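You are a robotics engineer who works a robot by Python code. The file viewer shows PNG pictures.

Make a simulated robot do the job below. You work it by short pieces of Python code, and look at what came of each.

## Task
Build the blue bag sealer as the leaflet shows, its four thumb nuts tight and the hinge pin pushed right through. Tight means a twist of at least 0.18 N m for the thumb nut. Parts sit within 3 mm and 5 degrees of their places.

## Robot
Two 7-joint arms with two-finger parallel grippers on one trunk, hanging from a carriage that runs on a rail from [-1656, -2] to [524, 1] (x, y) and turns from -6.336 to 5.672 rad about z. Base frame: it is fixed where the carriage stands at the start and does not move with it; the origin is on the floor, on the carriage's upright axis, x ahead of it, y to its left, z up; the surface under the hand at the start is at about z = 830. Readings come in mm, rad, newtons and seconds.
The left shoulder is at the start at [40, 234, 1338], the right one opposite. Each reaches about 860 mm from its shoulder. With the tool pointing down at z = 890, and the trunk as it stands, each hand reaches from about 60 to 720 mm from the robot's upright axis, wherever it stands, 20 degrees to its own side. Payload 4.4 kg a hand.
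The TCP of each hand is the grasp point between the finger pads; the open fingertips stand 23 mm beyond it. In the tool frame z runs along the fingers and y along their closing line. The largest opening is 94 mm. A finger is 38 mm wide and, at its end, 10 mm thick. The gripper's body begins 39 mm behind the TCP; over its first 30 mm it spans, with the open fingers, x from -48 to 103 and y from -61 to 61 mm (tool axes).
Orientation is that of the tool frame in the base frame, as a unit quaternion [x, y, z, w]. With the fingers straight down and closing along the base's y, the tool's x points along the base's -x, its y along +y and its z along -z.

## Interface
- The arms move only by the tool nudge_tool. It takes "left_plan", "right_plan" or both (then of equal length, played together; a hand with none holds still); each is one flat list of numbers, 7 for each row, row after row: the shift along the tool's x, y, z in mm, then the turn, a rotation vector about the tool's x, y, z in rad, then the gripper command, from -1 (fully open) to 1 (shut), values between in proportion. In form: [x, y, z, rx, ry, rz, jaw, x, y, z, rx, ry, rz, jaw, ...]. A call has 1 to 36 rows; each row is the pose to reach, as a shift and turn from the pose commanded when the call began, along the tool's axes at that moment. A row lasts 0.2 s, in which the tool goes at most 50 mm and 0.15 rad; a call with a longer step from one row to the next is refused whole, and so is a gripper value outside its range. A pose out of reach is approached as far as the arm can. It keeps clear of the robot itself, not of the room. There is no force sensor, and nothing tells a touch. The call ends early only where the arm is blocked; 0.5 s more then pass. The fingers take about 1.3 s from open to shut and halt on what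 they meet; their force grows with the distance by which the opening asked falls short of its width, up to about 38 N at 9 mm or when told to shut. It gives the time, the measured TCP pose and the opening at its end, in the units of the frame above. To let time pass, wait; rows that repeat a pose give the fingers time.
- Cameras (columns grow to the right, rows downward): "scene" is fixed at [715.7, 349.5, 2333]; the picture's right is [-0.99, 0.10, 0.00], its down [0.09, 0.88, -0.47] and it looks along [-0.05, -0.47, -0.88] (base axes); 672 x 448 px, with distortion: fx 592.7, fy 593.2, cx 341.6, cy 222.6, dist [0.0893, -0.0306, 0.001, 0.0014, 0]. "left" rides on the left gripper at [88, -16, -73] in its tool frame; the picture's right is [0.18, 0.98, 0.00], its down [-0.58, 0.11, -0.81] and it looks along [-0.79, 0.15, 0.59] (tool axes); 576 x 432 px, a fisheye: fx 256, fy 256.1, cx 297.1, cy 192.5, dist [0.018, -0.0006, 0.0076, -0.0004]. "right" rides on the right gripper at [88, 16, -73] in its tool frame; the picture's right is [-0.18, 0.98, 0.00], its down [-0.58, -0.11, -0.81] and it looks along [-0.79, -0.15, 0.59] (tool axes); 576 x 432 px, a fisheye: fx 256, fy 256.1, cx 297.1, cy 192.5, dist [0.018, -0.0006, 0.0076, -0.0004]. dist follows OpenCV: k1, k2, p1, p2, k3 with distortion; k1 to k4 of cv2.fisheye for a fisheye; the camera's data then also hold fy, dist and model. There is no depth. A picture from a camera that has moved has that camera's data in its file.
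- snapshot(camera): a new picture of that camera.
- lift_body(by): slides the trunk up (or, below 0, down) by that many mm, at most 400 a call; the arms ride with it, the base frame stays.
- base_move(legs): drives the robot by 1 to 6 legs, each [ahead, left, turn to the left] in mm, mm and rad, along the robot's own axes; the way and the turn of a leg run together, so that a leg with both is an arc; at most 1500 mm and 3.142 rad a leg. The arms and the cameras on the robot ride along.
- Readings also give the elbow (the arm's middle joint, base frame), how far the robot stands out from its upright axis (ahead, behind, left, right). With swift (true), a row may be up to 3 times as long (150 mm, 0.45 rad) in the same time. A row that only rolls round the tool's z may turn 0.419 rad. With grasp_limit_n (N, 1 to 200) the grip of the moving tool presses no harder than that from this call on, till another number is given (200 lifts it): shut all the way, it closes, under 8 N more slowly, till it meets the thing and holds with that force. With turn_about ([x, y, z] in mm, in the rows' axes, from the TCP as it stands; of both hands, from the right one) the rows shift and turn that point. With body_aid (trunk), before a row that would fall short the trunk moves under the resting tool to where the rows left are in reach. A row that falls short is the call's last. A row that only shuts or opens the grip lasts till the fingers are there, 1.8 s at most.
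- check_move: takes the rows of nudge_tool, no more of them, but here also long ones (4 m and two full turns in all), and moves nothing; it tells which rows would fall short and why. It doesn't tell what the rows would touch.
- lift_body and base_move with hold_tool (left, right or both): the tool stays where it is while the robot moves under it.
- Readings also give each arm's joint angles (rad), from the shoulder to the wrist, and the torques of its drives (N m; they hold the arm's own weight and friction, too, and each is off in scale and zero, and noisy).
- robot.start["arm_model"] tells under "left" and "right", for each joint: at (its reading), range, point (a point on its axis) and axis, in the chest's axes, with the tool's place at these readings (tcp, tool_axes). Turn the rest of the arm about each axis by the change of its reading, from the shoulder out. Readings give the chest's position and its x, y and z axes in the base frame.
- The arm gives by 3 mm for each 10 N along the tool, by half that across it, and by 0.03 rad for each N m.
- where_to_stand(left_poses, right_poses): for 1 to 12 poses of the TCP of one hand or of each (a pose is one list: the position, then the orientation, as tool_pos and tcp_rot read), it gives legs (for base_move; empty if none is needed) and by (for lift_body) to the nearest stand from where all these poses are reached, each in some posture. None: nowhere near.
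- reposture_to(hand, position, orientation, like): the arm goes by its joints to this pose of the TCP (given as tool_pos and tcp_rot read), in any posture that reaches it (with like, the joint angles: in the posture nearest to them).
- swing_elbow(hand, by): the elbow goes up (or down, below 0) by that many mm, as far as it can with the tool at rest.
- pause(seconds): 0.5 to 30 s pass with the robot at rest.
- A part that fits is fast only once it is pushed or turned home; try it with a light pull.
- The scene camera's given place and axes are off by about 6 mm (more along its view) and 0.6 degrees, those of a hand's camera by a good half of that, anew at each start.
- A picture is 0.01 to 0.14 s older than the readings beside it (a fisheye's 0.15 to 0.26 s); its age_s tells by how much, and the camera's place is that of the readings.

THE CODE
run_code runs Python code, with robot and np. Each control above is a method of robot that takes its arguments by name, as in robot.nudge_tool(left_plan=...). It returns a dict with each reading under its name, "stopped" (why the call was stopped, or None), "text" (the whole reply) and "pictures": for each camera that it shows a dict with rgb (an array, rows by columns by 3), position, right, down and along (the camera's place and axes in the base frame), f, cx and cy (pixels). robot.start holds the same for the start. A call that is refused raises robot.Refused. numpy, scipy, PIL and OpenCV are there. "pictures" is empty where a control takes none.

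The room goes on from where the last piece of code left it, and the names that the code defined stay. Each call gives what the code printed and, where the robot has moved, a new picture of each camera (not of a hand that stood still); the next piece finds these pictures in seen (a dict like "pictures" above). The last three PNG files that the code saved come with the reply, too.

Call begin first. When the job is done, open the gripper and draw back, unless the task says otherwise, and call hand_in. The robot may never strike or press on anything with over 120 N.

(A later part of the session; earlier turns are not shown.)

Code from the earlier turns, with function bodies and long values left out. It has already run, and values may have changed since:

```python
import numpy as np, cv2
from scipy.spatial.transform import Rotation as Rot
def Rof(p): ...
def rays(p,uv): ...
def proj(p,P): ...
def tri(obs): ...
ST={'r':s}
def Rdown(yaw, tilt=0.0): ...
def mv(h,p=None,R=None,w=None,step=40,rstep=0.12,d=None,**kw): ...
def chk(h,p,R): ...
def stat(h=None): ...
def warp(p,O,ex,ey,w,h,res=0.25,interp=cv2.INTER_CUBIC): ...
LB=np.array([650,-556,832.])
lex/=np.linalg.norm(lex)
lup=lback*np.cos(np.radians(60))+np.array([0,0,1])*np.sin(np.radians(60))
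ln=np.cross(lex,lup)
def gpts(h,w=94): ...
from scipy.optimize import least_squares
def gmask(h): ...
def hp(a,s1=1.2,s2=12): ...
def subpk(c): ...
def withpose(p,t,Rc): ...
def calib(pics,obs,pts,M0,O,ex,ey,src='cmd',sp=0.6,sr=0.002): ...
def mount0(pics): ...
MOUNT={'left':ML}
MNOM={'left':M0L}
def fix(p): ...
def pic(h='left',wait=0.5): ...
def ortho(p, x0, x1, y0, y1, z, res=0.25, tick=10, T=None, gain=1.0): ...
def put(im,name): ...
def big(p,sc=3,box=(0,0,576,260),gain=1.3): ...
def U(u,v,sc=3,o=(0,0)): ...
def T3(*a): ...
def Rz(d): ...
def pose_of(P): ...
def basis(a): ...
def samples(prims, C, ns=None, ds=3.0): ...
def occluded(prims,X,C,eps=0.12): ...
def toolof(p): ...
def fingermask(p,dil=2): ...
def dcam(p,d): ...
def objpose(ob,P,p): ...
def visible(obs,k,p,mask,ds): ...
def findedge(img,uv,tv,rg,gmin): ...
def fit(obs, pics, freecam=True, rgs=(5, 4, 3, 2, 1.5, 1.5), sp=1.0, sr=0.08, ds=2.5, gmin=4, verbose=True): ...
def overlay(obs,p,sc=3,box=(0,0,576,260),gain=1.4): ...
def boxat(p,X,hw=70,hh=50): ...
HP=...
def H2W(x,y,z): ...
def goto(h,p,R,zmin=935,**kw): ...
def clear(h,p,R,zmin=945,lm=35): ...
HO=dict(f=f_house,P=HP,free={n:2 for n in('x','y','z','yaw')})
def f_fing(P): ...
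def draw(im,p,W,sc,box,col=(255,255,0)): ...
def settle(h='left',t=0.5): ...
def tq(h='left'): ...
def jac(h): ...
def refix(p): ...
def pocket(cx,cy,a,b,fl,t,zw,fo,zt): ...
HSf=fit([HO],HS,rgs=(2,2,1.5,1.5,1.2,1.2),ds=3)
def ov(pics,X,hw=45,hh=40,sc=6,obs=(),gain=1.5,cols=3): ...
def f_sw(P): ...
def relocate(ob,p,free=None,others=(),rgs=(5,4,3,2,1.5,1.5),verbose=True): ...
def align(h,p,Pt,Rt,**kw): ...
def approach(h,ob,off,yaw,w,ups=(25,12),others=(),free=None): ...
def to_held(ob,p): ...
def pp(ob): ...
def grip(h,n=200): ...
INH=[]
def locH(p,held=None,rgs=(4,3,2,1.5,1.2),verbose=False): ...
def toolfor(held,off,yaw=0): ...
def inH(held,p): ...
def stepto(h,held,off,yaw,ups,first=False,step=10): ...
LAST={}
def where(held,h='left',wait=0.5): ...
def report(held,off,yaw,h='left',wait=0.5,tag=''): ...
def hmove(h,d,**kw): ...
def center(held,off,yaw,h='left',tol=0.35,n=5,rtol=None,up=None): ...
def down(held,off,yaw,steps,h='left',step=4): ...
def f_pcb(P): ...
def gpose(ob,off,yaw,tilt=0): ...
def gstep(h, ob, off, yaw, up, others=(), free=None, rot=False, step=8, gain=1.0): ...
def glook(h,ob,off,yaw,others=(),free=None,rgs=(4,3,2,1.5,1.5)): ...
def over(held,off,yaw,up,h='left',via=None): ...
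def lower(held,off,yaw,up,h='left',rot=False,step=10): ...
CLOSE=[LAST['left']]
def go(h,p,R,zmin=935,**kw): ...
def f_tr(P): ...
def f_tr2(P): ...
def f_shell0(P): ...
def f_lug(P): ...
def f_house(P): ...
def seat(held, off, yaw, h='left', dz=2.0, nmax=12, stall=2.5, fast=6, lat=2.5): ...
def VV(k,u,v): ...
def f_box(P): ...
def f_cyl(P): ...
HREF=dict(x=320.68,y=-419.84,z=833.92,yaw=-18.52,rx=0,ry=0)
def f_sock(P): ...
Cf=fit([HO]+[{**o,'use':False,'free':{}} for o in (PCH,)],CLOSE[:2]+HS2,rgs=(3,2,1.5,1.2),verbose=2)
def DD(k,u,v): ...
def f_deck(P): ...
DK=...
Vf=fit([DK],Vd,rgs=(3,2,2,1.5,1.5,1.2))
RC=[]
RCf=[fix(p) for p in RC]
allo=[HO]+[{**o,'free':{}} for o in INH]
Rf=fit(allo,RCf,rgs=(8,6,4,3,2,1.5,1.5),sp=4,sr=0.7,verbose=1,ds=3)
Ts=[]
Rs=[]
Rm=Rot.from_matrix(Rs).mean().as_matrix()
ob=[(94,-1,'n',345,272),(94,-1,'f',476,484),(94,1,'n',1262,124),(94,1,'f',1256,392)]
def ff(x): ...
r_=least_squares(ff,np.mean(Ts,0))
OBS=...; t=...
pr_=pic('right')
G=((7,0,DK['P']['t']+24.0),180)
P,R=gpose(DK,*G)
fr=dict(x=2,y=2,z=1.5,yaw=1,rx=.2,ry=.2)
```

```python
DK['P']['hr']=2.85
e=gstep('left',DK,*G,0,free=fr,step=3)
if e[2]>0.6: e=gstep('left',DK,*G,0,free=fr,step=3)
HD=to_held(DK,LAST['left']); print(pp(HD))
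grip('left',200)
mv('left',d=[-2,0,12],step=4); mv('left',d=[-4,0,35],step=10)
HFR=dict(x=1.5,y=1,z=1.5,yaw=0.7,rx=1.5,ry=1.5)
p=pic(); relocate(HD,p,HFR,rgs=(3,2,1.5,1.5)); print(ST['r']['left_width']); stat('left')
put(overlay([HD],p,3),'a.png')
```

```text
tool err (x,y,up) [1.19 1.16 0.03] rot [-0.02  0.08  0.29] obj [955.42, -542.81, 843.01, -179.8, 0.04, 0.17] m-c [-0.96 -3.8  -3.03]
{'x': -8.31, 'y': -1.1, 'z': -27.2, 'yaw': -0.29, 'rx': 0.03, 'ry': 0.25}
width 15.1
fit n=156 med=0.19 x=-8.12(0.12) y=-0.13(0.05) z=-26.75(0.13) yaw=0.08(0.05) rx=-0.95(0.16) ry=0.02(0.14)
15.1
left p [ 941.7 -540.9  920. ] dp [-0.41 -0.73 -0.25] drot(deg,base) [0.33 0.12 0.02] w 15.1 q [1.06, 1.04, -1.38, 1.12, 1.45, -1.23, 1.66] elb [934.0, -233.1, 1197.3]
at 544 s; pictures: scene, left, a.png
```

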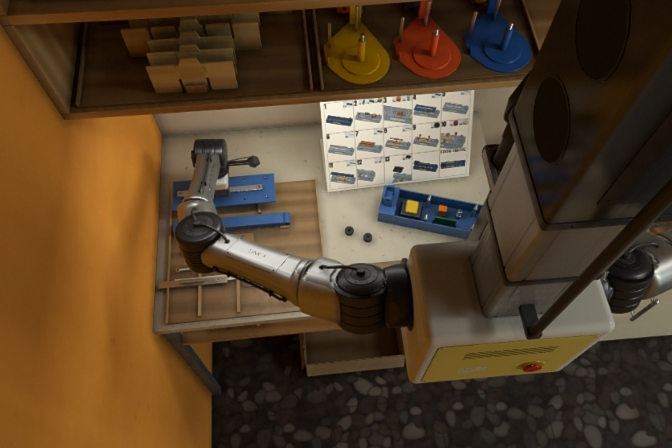

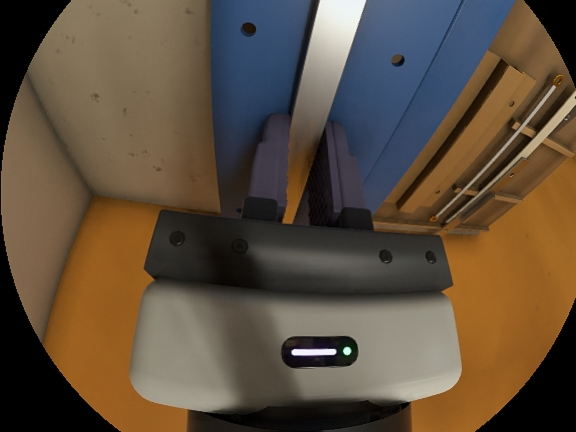

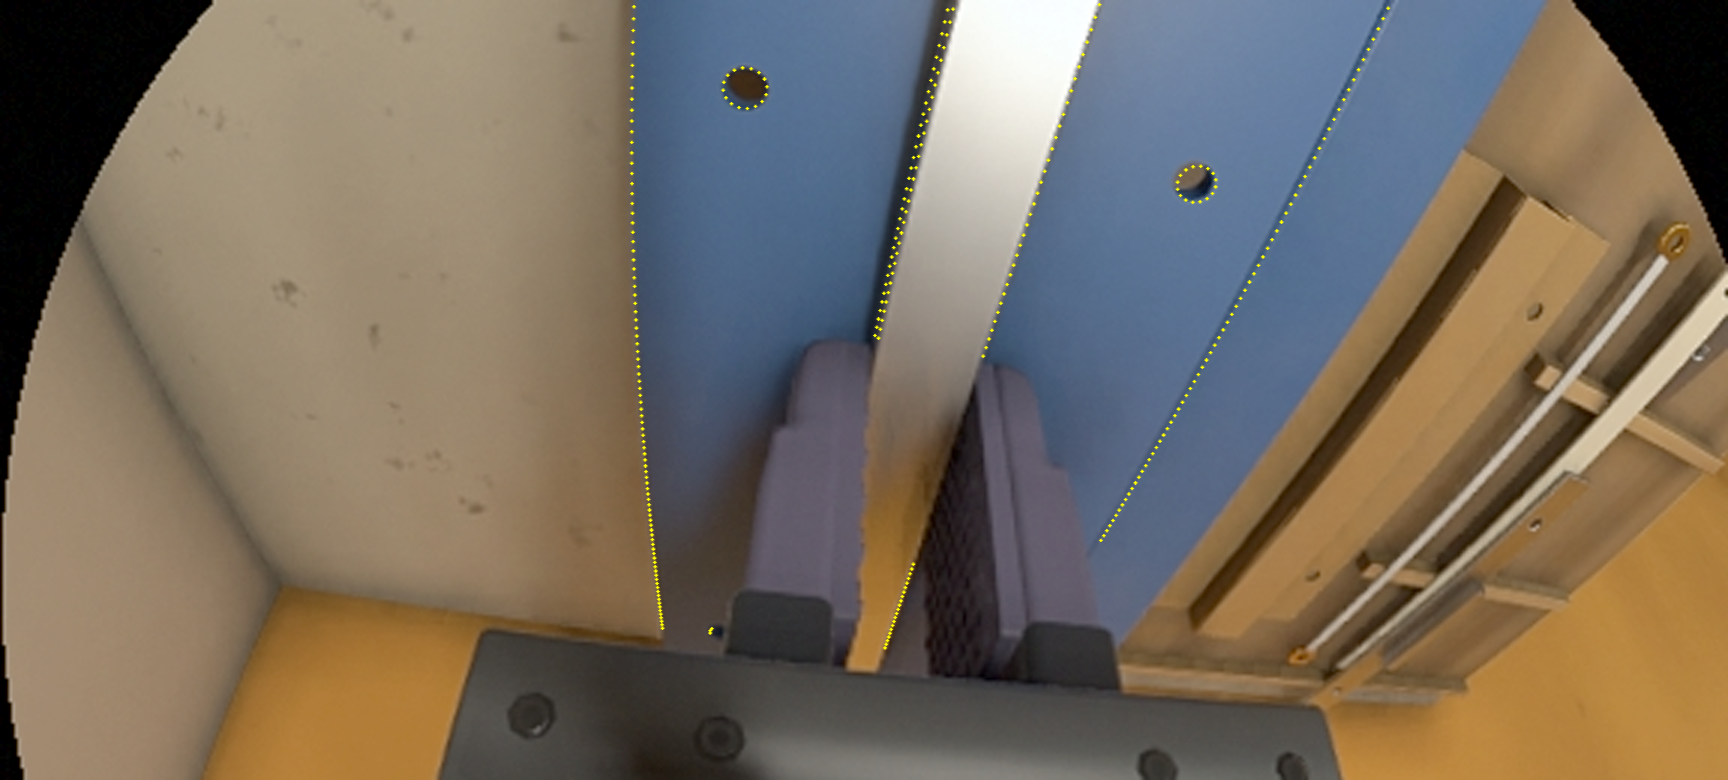

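```python
mv('left',[900,-500,1005],step=25)
mv('left',[760,-390,1005],Rdown(-60),step=25,rstep=0.1)
mv('left',[720,-360,1005],Rdown(-130),step=25,rstep=0.1)
mv('left',[640,-380,1005],Rdown(-198.5),step=25,rstep=0.1); stat('left')
p=pic(); relocate(HD,p,HFR,rgs=(3,2,1.5,1.5))
HP.update(HREF); tg=(0,0,HP['h'])
P,R=toolfor(HD,np.array(tg)+[0,0,90]); print(P,clear('left',P,R,900),clear('left',P-[0,0,90],R,870))
mv('left',[P[0]+100,P[1]-10,1005],R,step=25); mv('left',P,R,step=20); mv('left',P-[0,0,50],R,step=10); stat()
pl=pic('left'); pr_=pic('right',0)
def worldof(held,p):
    o,R=objpose(held,held['P'],p); oh,Rh=pose_of(HP); o2=Rh.T@(o-oh); R2=Rh.T@R
    yaw=np.degrees(np.arctan2(R2[1,0]-R2[0,1],R2[0,0]+R2[1,1])); rv=np.degrees(Rot.from_matrix(Rz(yaw).T@R2).as_rotvec())
    return {**{k:v for k,v in held.items() if k!='held'},'on':HO,'P':{**held['P'],'x':o2[0],'y':o2[1],'z':o2[2],'yaw':yaw,'rx':rv[0],'ry':rv[1]}}
DW=worldof(HD,pl); print(pp(DW))
put(overlay([HO,HD],pl,3),'a.png'); put(overlay([HO,DW],pr_,6,(190,60,450,230)),'b.png')
```

```text
left p [ 640.2 -382.9 1006.5] dp [ 0.2 -2.9  1.5] drot(deg,base) [ 0.26  0.19 -0.14] w 15.1 q [1.23, 1.03, -1.59, 2.23, 1.24, -1.43, -0.67] elb [933.5, -249.4, 1220.8]
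fit n=159 med=0.14 x=-8.23(0.11) y=0.04(0.04) z=-27.63(0.13) yaw=0.05(0.05) rx=-0.15(0.13) ry=0.09(0.13)
[ 328.4  -422.55  998.74] True True
left p [ 327.2 -424.1  949.2] dp [-1.2  -1.55  0.46] drot(deg,base) [ 0.26  0.31 -0.07] w 15.1 q [1.17, 0.15, -1.63, 1.65, 1.17, -1.48, -0.35] elb [653.1, -386.3, 1149.9]
right p [ 149.  -305.1  935. ] dp [-1.  -0.1  0. ] drot(deg,base) [ 0.23 -0.47  0.39] w 93.6 q [1.24, 1.2, -2.08, 2.41, -2.66, 0.83, -2.29] elb [-178.4, -183.6, 1233.2]
{'x': 0.46, 'y': -1.67, 'z': 87.6, 'yaw': 0.02, 'rx': 0.1, 'ry': 0.39}
at 560 s; pictures: scene, left, a.png, b.png
```

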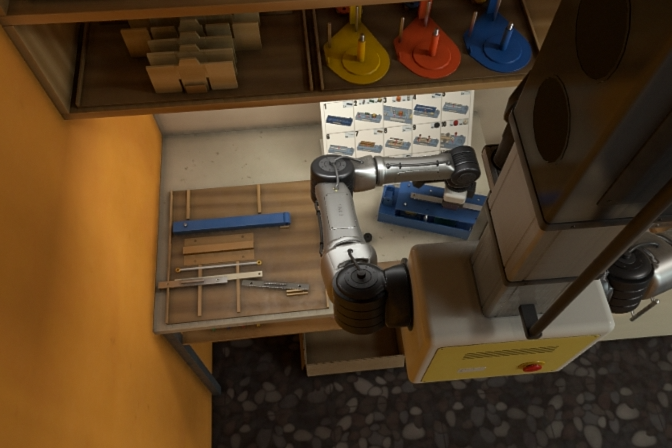

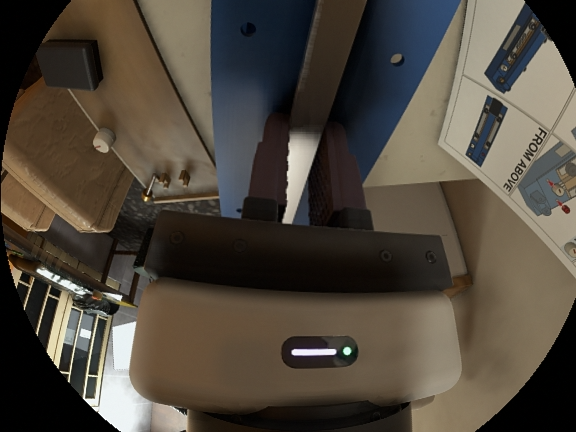

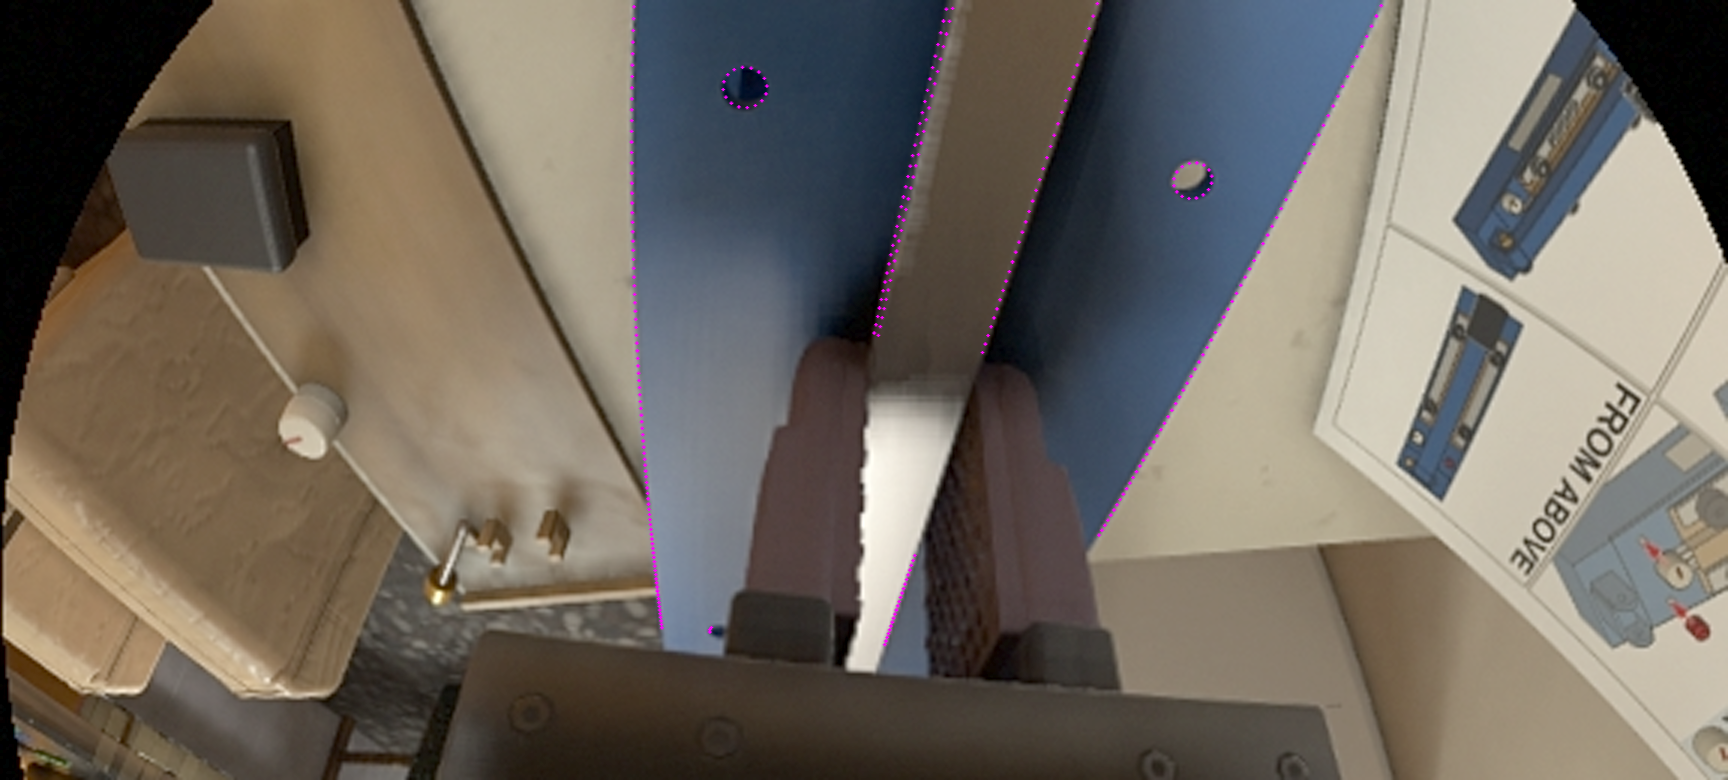

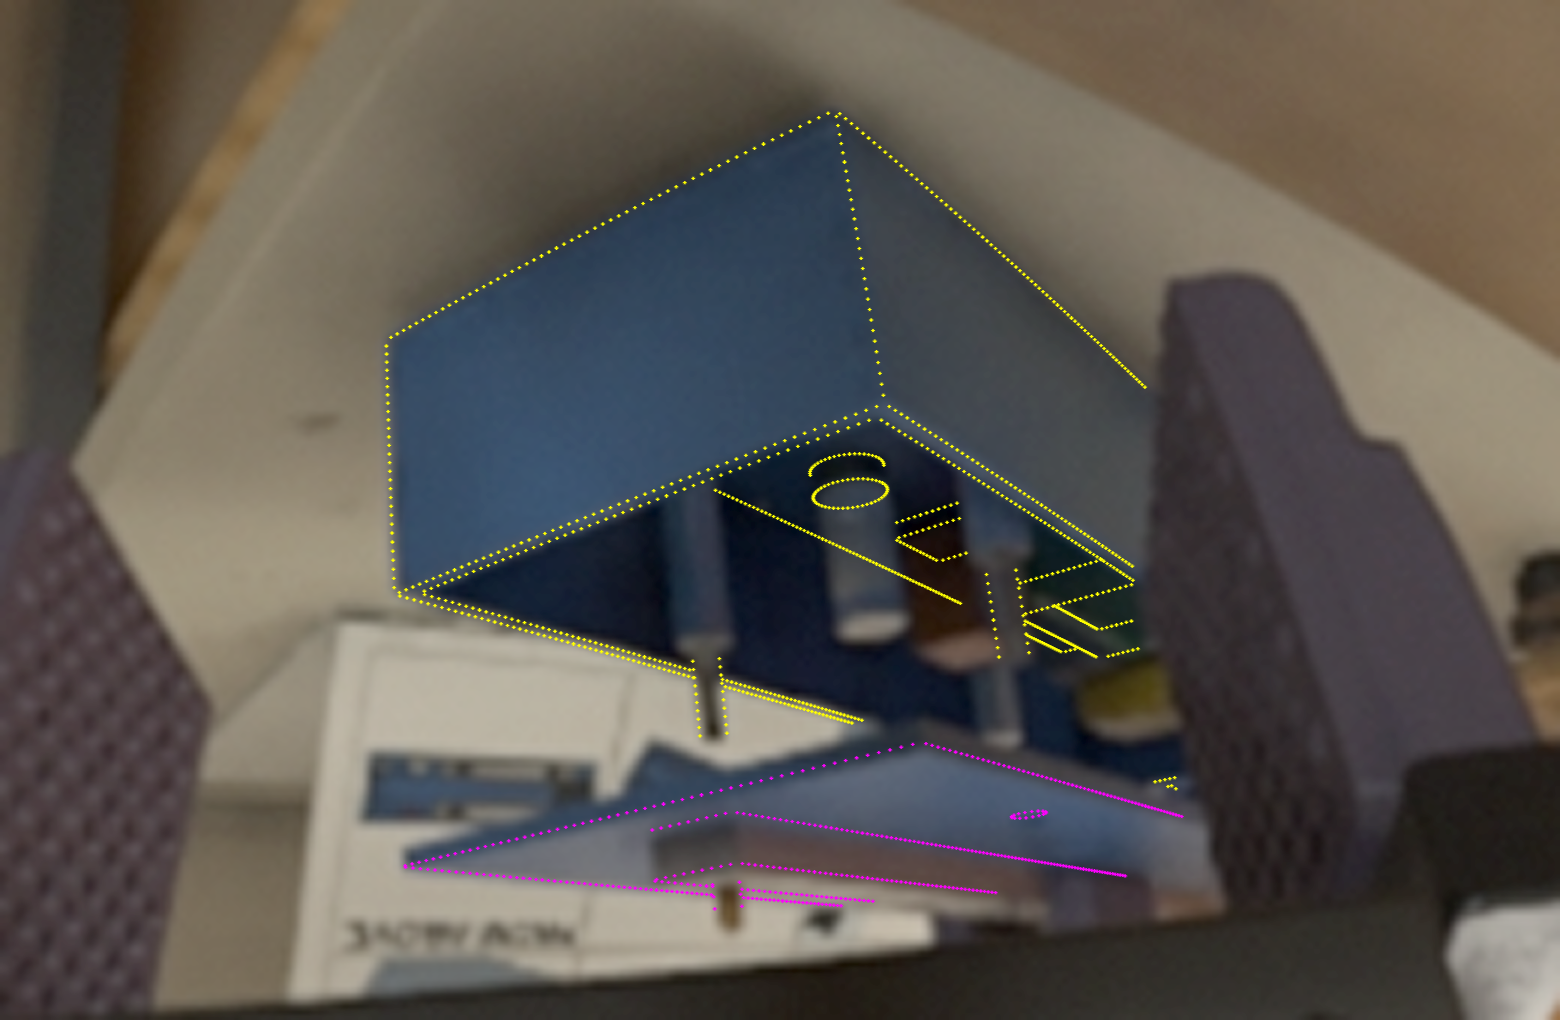

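```python
REFS=[Cf[0],Cf[1],HSf[4],HSf[5],HSf[3],Vf[2] if False else HSf[6]]
HP.update(HREF)
LO2=LB+lup*150+lex*150+ln*5.0
def hmask(p,held):
    m=fingermask(p,3)
    for ob in [HO]+([held] if held else []):
        o,R=objpose(ob,ob['P'],p)
        for pr in ob['f'](ob['P']):
            if pr[0]!='box': continue
            x0,x1,y0,y1,z0,z1=pr[1:7]; xs=np.linspace(x0,x1,max(2,int((x1-x0)/20)+2))
            for a,b in zip(xs[:-1],xs[1:]):
                Q=o+np.array([(x,y,z) for x in(a,b) for y in np.linspace(y0,y1,4) for z in(z0,z1)])@R.T
                if ((Q-p['position'])@p['along']).min()<5: continue
                cv2.fillConvexPoly(m,cv2.convexHull(np.round(proj(p,Q)).astype(np.int32)),0)
    return m
def leafrect(p,held=None,res=0.4):
    a=hp(warp(p,LO2,lex,-lup,270,150,res),2.0); m=warp({**p,'rgb':hmask(p,held)},LO2,lex,-lup,270,150,res,cv2.INTER_NEAREST)
    m[warp({**p,'rgb':np.ones((432,576),np.uint8)},LO2,lex,-lup,270,150,res,cv2.INTER_NEAREST)==0]=0
    return a,m
RR=[leafrect(p) for p in REFS]
def pmatch(A,B,u,v,hs=26,sr=16):
    if B[1][v-hs-4:v+hs+5,u-hs-4:u+hs+5].min()==0: return None
    pk=subpk(cv2.matchTemplate(B[0][v-hs-sr:v+hs+sr+1,u-hs-sr:u+hs+sr+1],A[0][v-hs:v+hs+1,u-hs:u+hs+1],cv2.TM_CCOEFF_NORMED))
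    if pk is None or pk[2]<0.8: return None
    return LO2+lex*(u+pk[0]-sr)*0.4-lup*(v+pk[1]-sr)*0.4
LM=[]
for v in range(44,RR[0][0].shape[0]-44,26):
    for u in range(44,RR[0][0].shape[1]-44,26):
        k0=next((k for k in (1,0,2,3) if RR[k][1][v-30:v+31,u-30:u+31].min()>0),None)
        if k0 is None: continue
        T=RR[k0][0][v-18:v+19,u-18:u+19]; gx=cv2.Sobel(T,-1,1,0); gy=cv2.Sobel(T,-1,0,1)
        if np.linalg.eigvalsh([[np.mean(gx*gx),np.mean(gx*gy)],[np.mean(gx*gy),np.mean(gy*gy)]])[0]<0.005: continue
        ob=[(REFS[k],proj(REFS[k],X)[0]) for k in range(len(REFS)) for X in [pmatch(RR[k0],RR[k],u,v)] if X is not None]
        if len(ob)>=4:
            X,e=tri(ob); d=rays(REFS[k0],[proj(REFS[k0],LO2+lex*u*.4-lup*v*.4)[0]])[0]
            LM.append((k0,u,v,X,np.abs(e).max(),d))
print(len(LM),np.median([l[4] for l in LM]))
Q=np.array([l[3] for l in LM]); A=np.c_[np.ones(len(Q)),(Q-LO2)@lex,(Q-LO2)@lup]; co=np.linalg.lstsq(A,(Q-LO2)@ln,rcond=None)[0]; print(co,np.std((Q-LO2)@ln-A@co))
nl=ln-co[1]*lex-co[2]*lup; ol=LO2+co[0]*ln
LMX=[(k0,u,v,REFS[k0]['position']+d*((ol-REFS[k0]['position'])@nl)/(d@nl)) for k0,u,v,X,e,d in LM]
def leafloc(p,held=None,verbose=True):
    q=p
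    for it in range(2):
        B=leafrect(q,held); ob=[(X,proj(q,Y)[0]) for k0,u,v,X in LMX for Y in [pmatch(RR[k0],B,u,v)] if Y is not None]
        X=np.array([o[0] for o in ob]); uv=np.array([o[1] for o in ob])
        r=least_squares(lambda d:np.r_[(proj(dcam(p,d),X)-uv).ravel()/0.3,d/np.array([1.5]*3+[.06]*3)],np.zeros(6),loss='soft_l1')
        q=dcam(p,r.x)
    if verbose: print('  leaf n',len(X),'med px',round(np.median(abs(r.fun[:-6]))*.3,2),'d',r.x)
    return q
def rightloc(held,pl,pr,z=None):
    HP.update(HREF); W=worldof(held,pl); HO['free']={}
    q=fit([HO]+[{**o,'free':{}} for o in INH]+[{**W,'use':False,'free':{}}],[pr],rgs=(3,2,1.5),sp=1.5,sr=.15,verbose=False)[0]
    print('  left says',pp(W)); relocate(W,q,dict(x=1.5,y=1.5,z=0.3,yaw=0.2,rx=.2,ry=.2),others=[HO],rgs=(3,2,1.5),verbose=False); print('  right says',pp(W)); return q,W
ql=leafloc(pl,HD); q,W=rightloc(HD,ql,pr_)
# check of the method on a picture where the housing is visible
t=leafloc(refix(Vf[0]) if False else CLOSE[1]); print(t['position']-Cf[1]['position'])
put(overlay([HO,W],q,6,(190,60,450,230)),'b.png')
```

```text
numpy/_core/fromnumeric.py:3860: RuntimeWarning: Mean of empty slice.
  return _methods._mean(a, axis=axis, dtype=dtype,
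numpy/_core/_methods.py:144: RuntimeWarning: invalid value encountered in scalar divide
  ret = ret.dtype.type(ret / rcount)
0 nan
Traceback (most recent call last):
  File "code70", line 39, in <module>
    Q=np.array([l[3] for l in LM]); A=np.c_[np.ones(len(Q)),(Q-LO2)@lex,(Q-LO2)@lup]; co=np.linalg.lstsq(A,(Q-LO2)@ln,rcond=None)[0]; print(co,np.std((Q-LO2)@ln-A@co))
                                                             ~^~~~
ValueError: operands could not be broadcast together with shapes (0,) (3,)
at 560 s; pictures: none, as the robot has not moved
```

```python
ims=[]
for p,(a,m) in zip(REFS,RR):
    w=warp(p,LO2,lex,-lup,270,150,0.4); w[m==0]//=3; ims.append(w)
put(np.vstack([np.hstack(ims[i:i+2]) for i in (0,2,4)]),'a.png')
print([ (m>0).mean() for a,m in RR])
```

```text
[np.float64(0.2950162962962963), np.float64(0.40757333333333334), np.float64(0.5397096296296297), np.float64(0.24764444444444444), np.float64(0.27685135802469135), np.float64(0.15505777777777777)]
at 560 s; pictures: a.png
```

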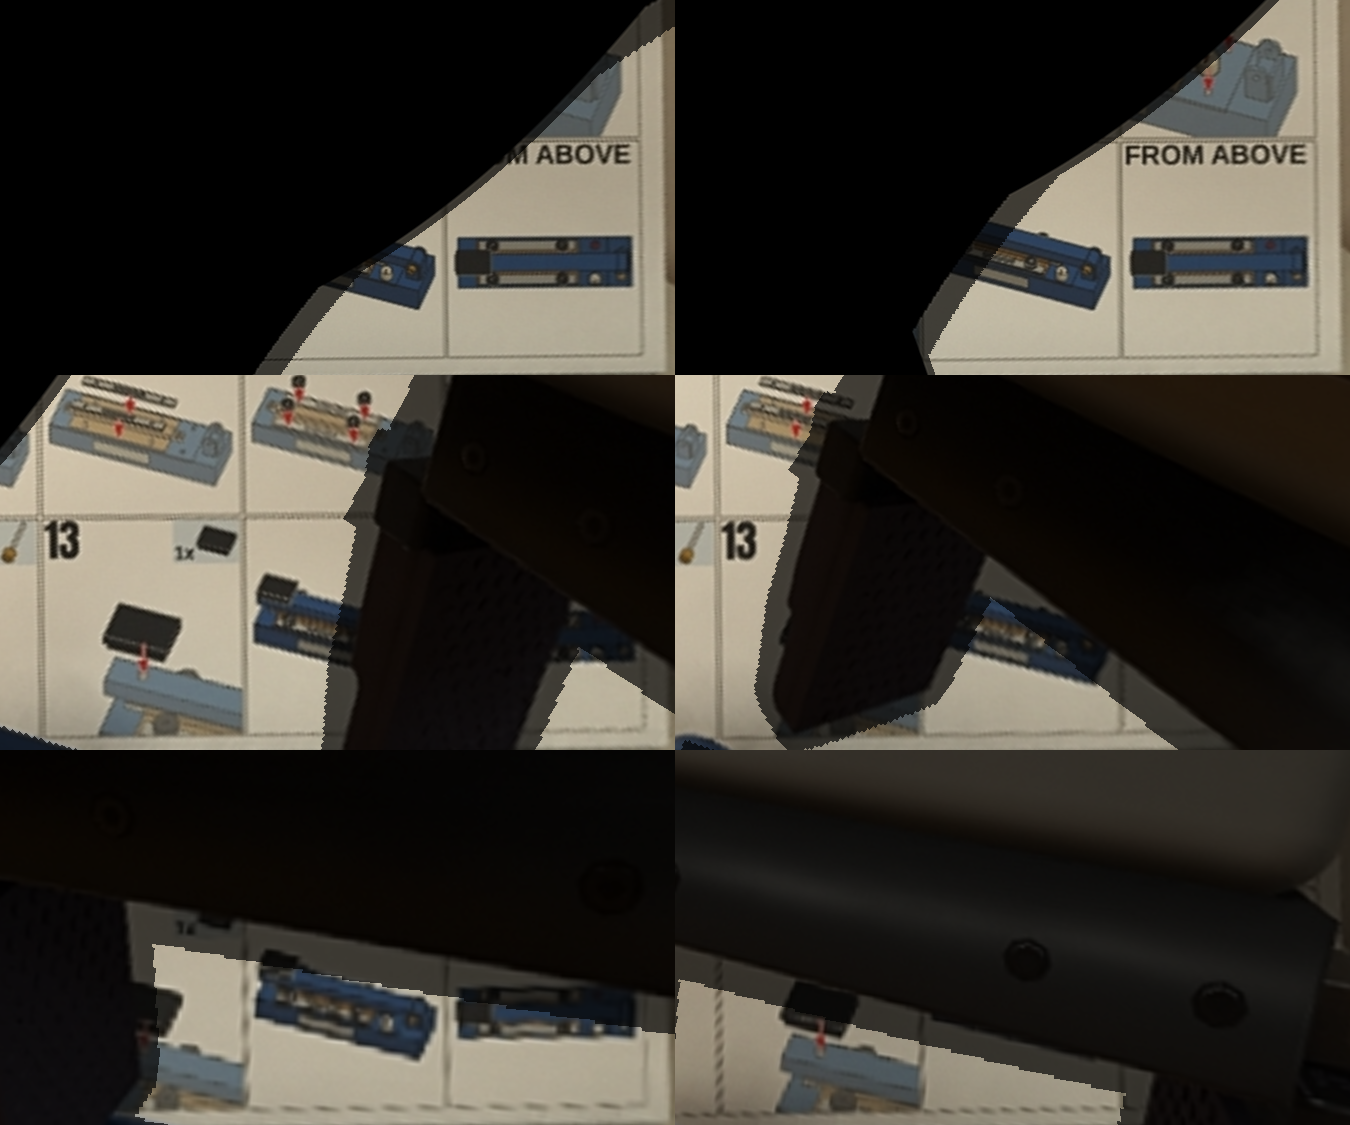

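```python
REFS=[Cf[0],Cf[1],HSf[7],HSf[8],HSf[3],HSf[10],HSf[4],HSf[0]]
RR=[leafrect(p) for p in REFS]
LM=[]
for v in range(44,RR[0][0].shape[0]-44,18):
    for u in range(44,RR[0][0].shape[1]-44,18):
        k0=next((k for k in (1,0,2,6) if RR[k][1][v-30:v+31,u-30:u+31].min()>0),None)
        if k0 is None: continue
        T=RR[k0][0][v-18:v+19,u-18:u+19]; gx=cv2.Sobel(T,-1,1,0); gy=cv2.Sobel(T,-1,0,1)
        if np.linalg.eigvalsh([[np.mean(gx*gx),np.mean(gx*gy)],[np.mean(gx*gy),np.mean(gy*gy)]])[0]<0.005: continue
        ob=[(REFS[k],proj(REFS[k],X)[0]) for k in range(len(REFS)) for X in [pmatch(RR[k0],RR[k],u,v)] if X is not None]
        d=rays(REFS[k0],[proj(REFS[k0],LO2+lex*u*.4-lup*v*.4)[0]])[0]
        X,e=tri(ob) if len(ob)>=3 else (None,9)
        LM.append((k0,u,v,X,np.abs(e).max(),d))
good=[l for l in LM if l[4]<0.6]; print(len(LM),len(good))
Q=np.array([l[3] for l in good]); A=np.c_[np.ones(len(Q)),(Q-LO2)@lex,(Q-LO2)@lup]; co=np.linalg.lstsq(A,(Q-LO2)@ln,rcond=None)[0]; print(np.round(co,4).tolist(),np.std((Q-LO2)@ln-A@co))
nl=ln-co[1]*lex-co[2]*lup; ol=LO2+co[0]*ln
LMX=[(k0,u,v,REFS[k0]['position']+d*((ol-REFS[k0]['position'])@nl)/(d@nl)) for k0,u,v,X,e,d in LM if k0<2]; print(len(LMX))
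def leafloc(p,held=None,verbose=True):
    q=p
    for it in range(2):
        B=leafrect(q,held); ob=[(X,proj(q,Y)[0]) for k0,u,v,X in LMX for Y in [pmatch(RR[k0],B,u,v)] if Y is not None]
        X=np.array([o[0] for o in ob]); uv=np.array([o[1] for o in ob])
        r=least_squares(lambda d:np.r_[(proj(dcam(p,d),X)-uv).ravel()/0.3,d/np.array([1.5]*3+[.06]*3)],np.zeros(6),loss='soft_l1')
        q=dcam(p,r.x)
    if verbose: print('  leaf n',len(X),'med px',round(np.median(abs(r.fun[:-6]))*.3,2),'d',r.x)
    return q
def rightloc(held,pl,pr,z=None):
    HP.update(HREF); W=worldof(held,pl); HO['free']={}
    q=fit([HO]+[{**o,'free':{}} for o in INH]+[{**W,'use':False,'free':{}}],[pr],rgs=(3,2,1.5),sp=1.5,sr=.15,verbose=False)[0]
    print('  left says',pp(W)); relocate(W,q,dict(x=1.5,y=1.5,z=0.3,yaw=0.2,rx=.2,ry=.2),others=[HO],rgs=(3,2,1.5),verbose=False); print('  right says',pp(W)); return q,W
ql=leafloc(pl,HD); q,W=rightloc(HD,ql,pr_)
t=leafloc(CLOSE[0]); print('check',t['position']-Cf[0]['position'])
put(overlay([HO,W],q,6,(190,60,450,230)),'b.png')
```

```text
265 71
[2.5881, -0.0109, 0.0069] 0.15359662769496799
95
  leaf n 95 med px 0.01 d [ 0.31 -0.01  0.33  0.   -0.01 -0.01]
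  left says {'x': 0.77, 'y': -1.56, 'z': 87.92, 'yaw': 0.01, 'rx': 0.1, 'ry': 0.38}
  right says {'x': 0.59, 'y': -2.29, 'z': 88.06, 'yaw': 0.02, 'rx': 0.23, 'ry': 0.44}
  leaf n 54 med px 0.02 d [ 0.25 -0.03 -0.25 -0.    0.01  0.03]
check [ 0.16 -0.05 -0.28]
at 560 s; pictures: b.png
```

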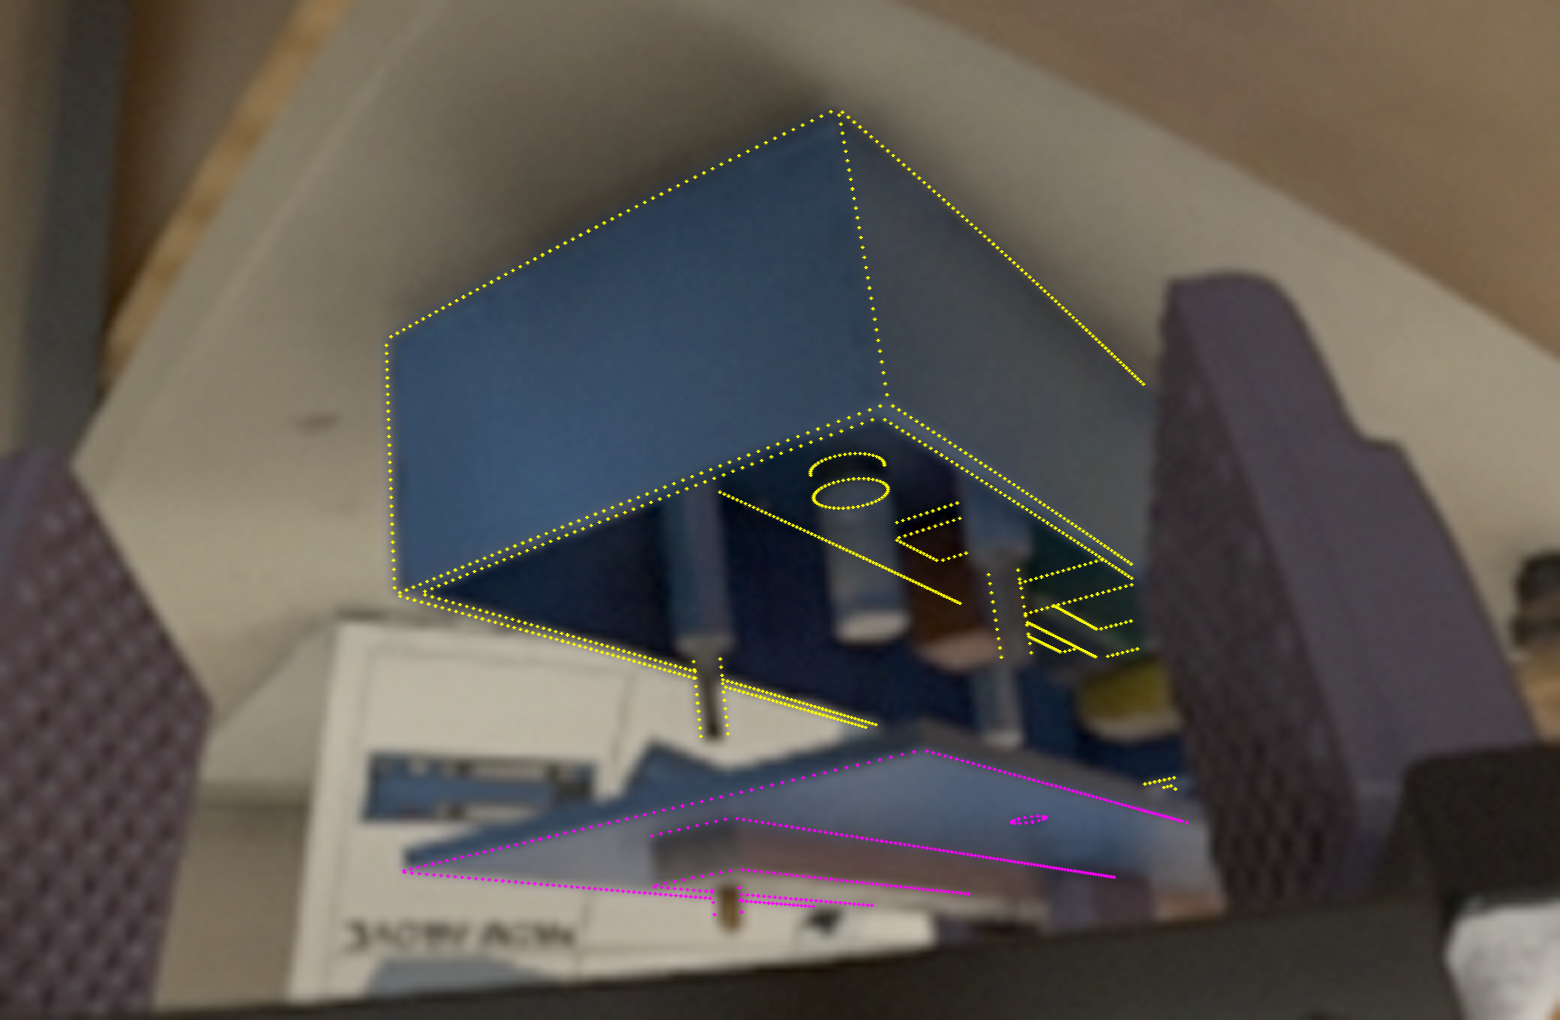

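```python
MODE=['leaf']
def where(held,h='left',wait=0.5):
    p=pic(h,wait)
    if MODE[0]=='leaf': HP.update(HREF); p=leafloc(p,held,False)
    else: locH(p,held)
    LAST[h]=p; return inH(held,p)
report(HD,tg,0); lower(HD,tg,0,27,rot=True,step=5); relocate(HD,LAST['left'],HFR,rgs=(2,1.5,1.5)); lower(HD,tg,0,22,step=5); e=center(HD,tg,0,tol=0.4,n=6)
def holes(p,held,pts,z=0,sc=12,hw=25):
    o,R=objpose(held,held['P'],p); return np.hstack([overlay([held],p,sc,boxat(p,o+R@np.array([x,y,z]),hw,22),1.8) for x,y in pts])
put(holes(LAST['left'],HD,[(64.8,30.9),(64.8,-30.9)],3),'a.png')
pr_=pic('right',0); q,W=rightloc(HD,LAST['left'],pr_); put(big(q,8,(260,120,400,220),1.8),'b.png')
```

```text
pos [ 0.98 -1.62 40.83] rot [0.11 0.39 0.03] m-c [ 0.58 -1.95  0.77] H [ 320.68 -419.84  833.92  -18.52] w 15.1
to27 pos [-0.73  1.08 27.19] rot [ 0.15 -0.11  0.06] m-c [ 0.16 -0.74  0.97] H [ 320.68 -419.84  833.92  -18.52] w 15.1
fit n=159 med=0.16 x=-8.28(0.11) y=0.01(0.05) z=-27.70(0.13) yaw=0.04(0.05) rx=0.15(0.13) ry=-0.08(0.13)
to22 pos [ 0.37  0.58 21.4 ] rot [ 0.4  -0.29  0.07] m-c [ 0.51 -0.44  0.42] H [ 320.68 -419.84  833.92  -18.52] w 15.1
c pos [ 0.52  0.59 21.39] rot [ 0.4  -0.29  0.07] m-c [ 0.65 -0.48  0.4 ] H [ 320.68 -419.84  833.92  -18.52] w 15.1
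c pos [ 0.49  0.58 21.39] rot [ 0.4  -0.29  0.07] m-c [ 1.23 -0.12  0.4 ] H [ 320.68 -419.84  833.92  -18.52] w 15.1
c pos [-0.13 -0.48 21.79] rot [ 0.42 -0.27  0.03] m-c [ 0.89 -0.59  0.8 ] H [ 320.68 -419.84  833.92  -18.52] w 15.1
c pos [-0.19 -0.45 21.8 ] rot [ 0.42 -0.26  0.03] m-c [ 0.6  -0.92  0.81] H [ 320.68 -419.84  833.92  -18.52] w 15.1
c pos [-0.18 -0.45 21.79] rot [ 0.42 -0.27  0.03] m-c [ 0.31 -1.25  0.8 ] H [ 320.68 -419.84  833.92  -18.52] w 15.1
c pos [-0.2  -0.46 21.78] rot [ 0.42 -0.26  0.04] m-c [ 0.01 -1.59  0.79] H [ 320.68 -419.84  833.92  -18.52] w 15.1
c pos [ 0.61  0.11 21.66] rot [ 0.48 -0.29  0.05] m-c [ 0.64 -1.66  0.68] H [ 320.68 -419.84  833.92  -18.52] w 15.1
  left says {'x': 0.61, 'y': 0.11, 'z': 68.84, 'yaw': 0.05, 'rx': 0.48, 'ry': -0.29}
  right says {'x': -0.11, 'y': -0.36, 'z': 69.42, 'yaw': 0.0, 'rx': 0.3, 'ry': -0.08}
at 569 s; pictures: scene, left, a.png, b.png
```

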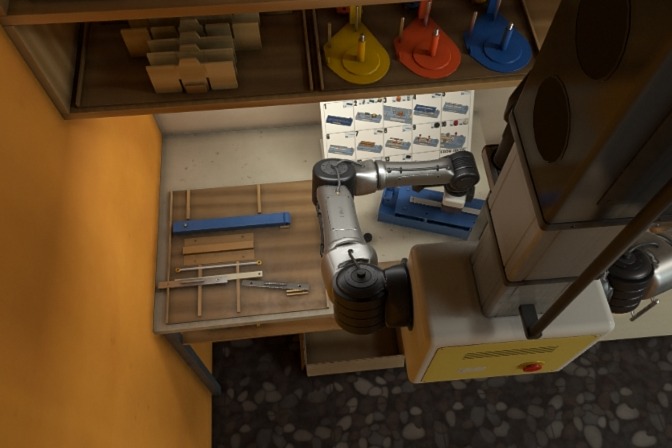

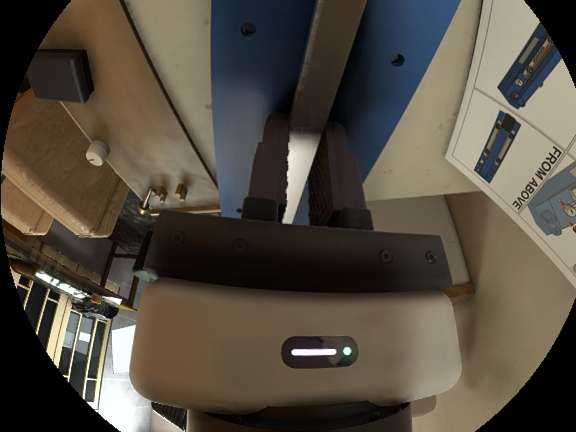

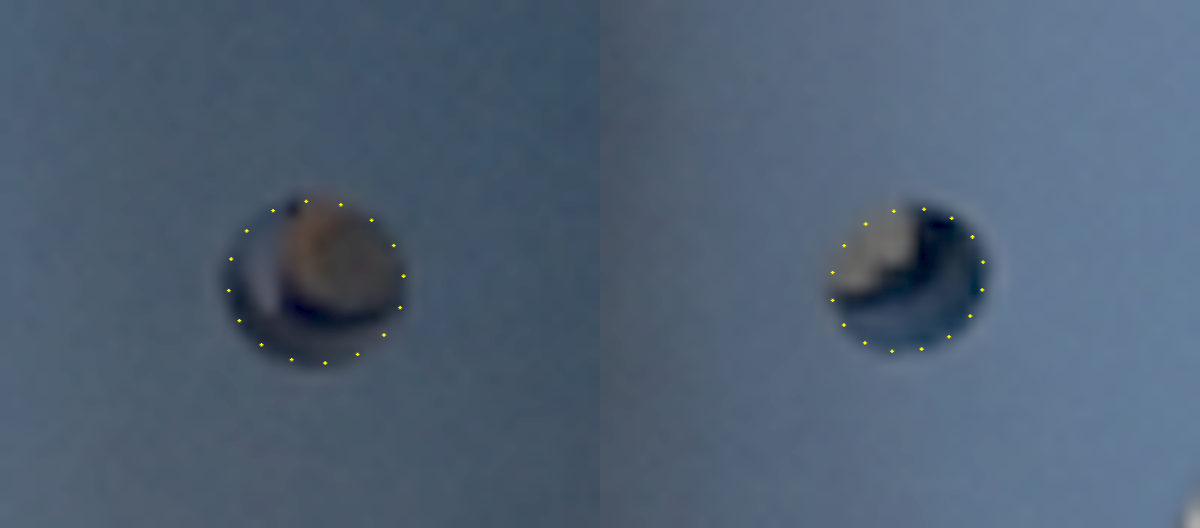

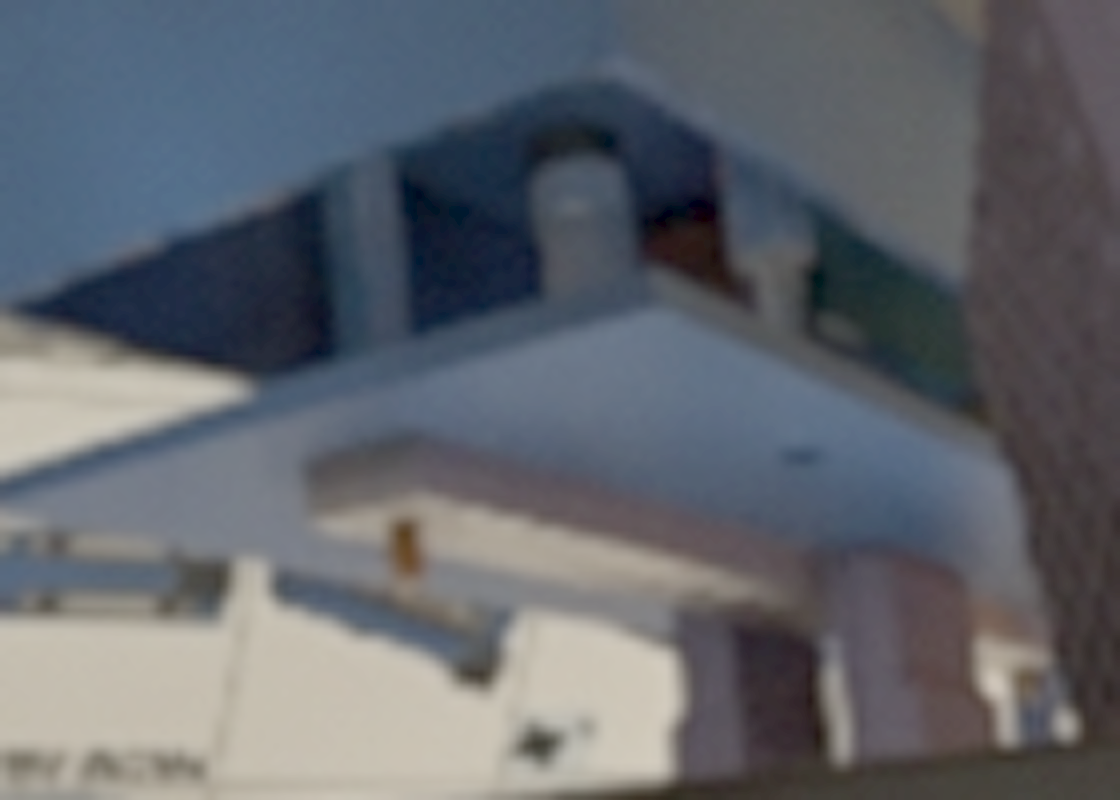

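```python
e,lag=seat(HD,tg,0,fast=40,stall=2.3,nmax=14)
put(holes(LAST['left'],HD,[(64.8,30.9),(64.8,-30.9)],3),'a.png')
pr_=pic('right',0); put(big(pr_,6,(230,70,400,220),1.8),'b.png'); put(overlay([HO,HD],LAST['left'],3),'c.png')
```

```text
s0 pos [ 0.61  0.11 21.66] rot [ 0.48 -0.29  0.05] m-c [ 0.63 -1.66  0.67] H [ 320.68 -419.84  833.92  -18.52] w 15.1
s pos [ 0.73  0.04 19.82] rot [ 0.41 -0.27  0.05] m-c [ 0.75 -1.74  0.83] H [ 320.68 -419.84  833.92  -18.52] w 15.1
s pos [ 0.28  0.94 18.57] rot [ 0.34 -0.38 -0.06] m-c [ 0.56 -0.71  1.6 ] H [ 320.68 -419.84  833.92  -18.52] w 15.1
s pos [ 0.24  0.75 15.99] rot [ 0.44 -0.29 -0.02] m-c [ 0.48 -0.93  1.01] H [ 320.68 -419.84  833.92  -18.52] w 15.1
s pos [ 0.28  0.73 13.7 ] rot [ 0.42 -0.3   0.  ] m-c [ 0.52 -0.95  0.72] H [ 320.68 -419.84  833.92  -18.52] w 15.1
s pos [ 0.31  0.68 11.44] rot [ 0.42 -0.28 -0.  ] m-c [ 0.54 -1.01  0.45] H [ 320.68 -419.84  833.92  -18.52] w 15.1
s pos [0.3  0.7  9.81] rot [ 0.42 -0.25 -0.02] m-c [ 0.54 -0.99  0.82] H [ 320.68 -419.84  833.92  -18.52] w 15.1
s pos [0.24 0.75 7.5 ] rot [ 0.4  -0.27  0.01] m-c [ 0.5  -0.91  0.51] H [ 320.68 -419.84  833.92  -18.52] w 15.1
s pos [0.27 0.81 5.18] rot [ 0.4  -0.27 -0.01] m-c [ 0.55 -0.87  0.19] H [ 320.68 -419.84  833.92  -18.52] w 15.1
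s pos [0.36 0.73 3.6 ] rot [ 0.34 -0.44 -0.03] m-c [ 0.54 -0.91  0.63] H [ 320.68 -419.84  833.92  -18.52] w 15.1
s pos [0.39 0.66 2.81] rot [ 0.3  -0.74 -0.02] m-c [ 0.42 -0.93  1.89] H [ 320.68 -419.84  833.92  -18.52] w 15.1
s pos [0.4  0.59 2.38] rot [ 0.28 -0.82 -0.04] m-c [ 0.36 -0.98  3.46] H [ 320.68 -419.84  833.92  -18.52] w 15.1
lag 2.71
at 580 s; pictures: scene, left, a.png, b.png, c.png
```

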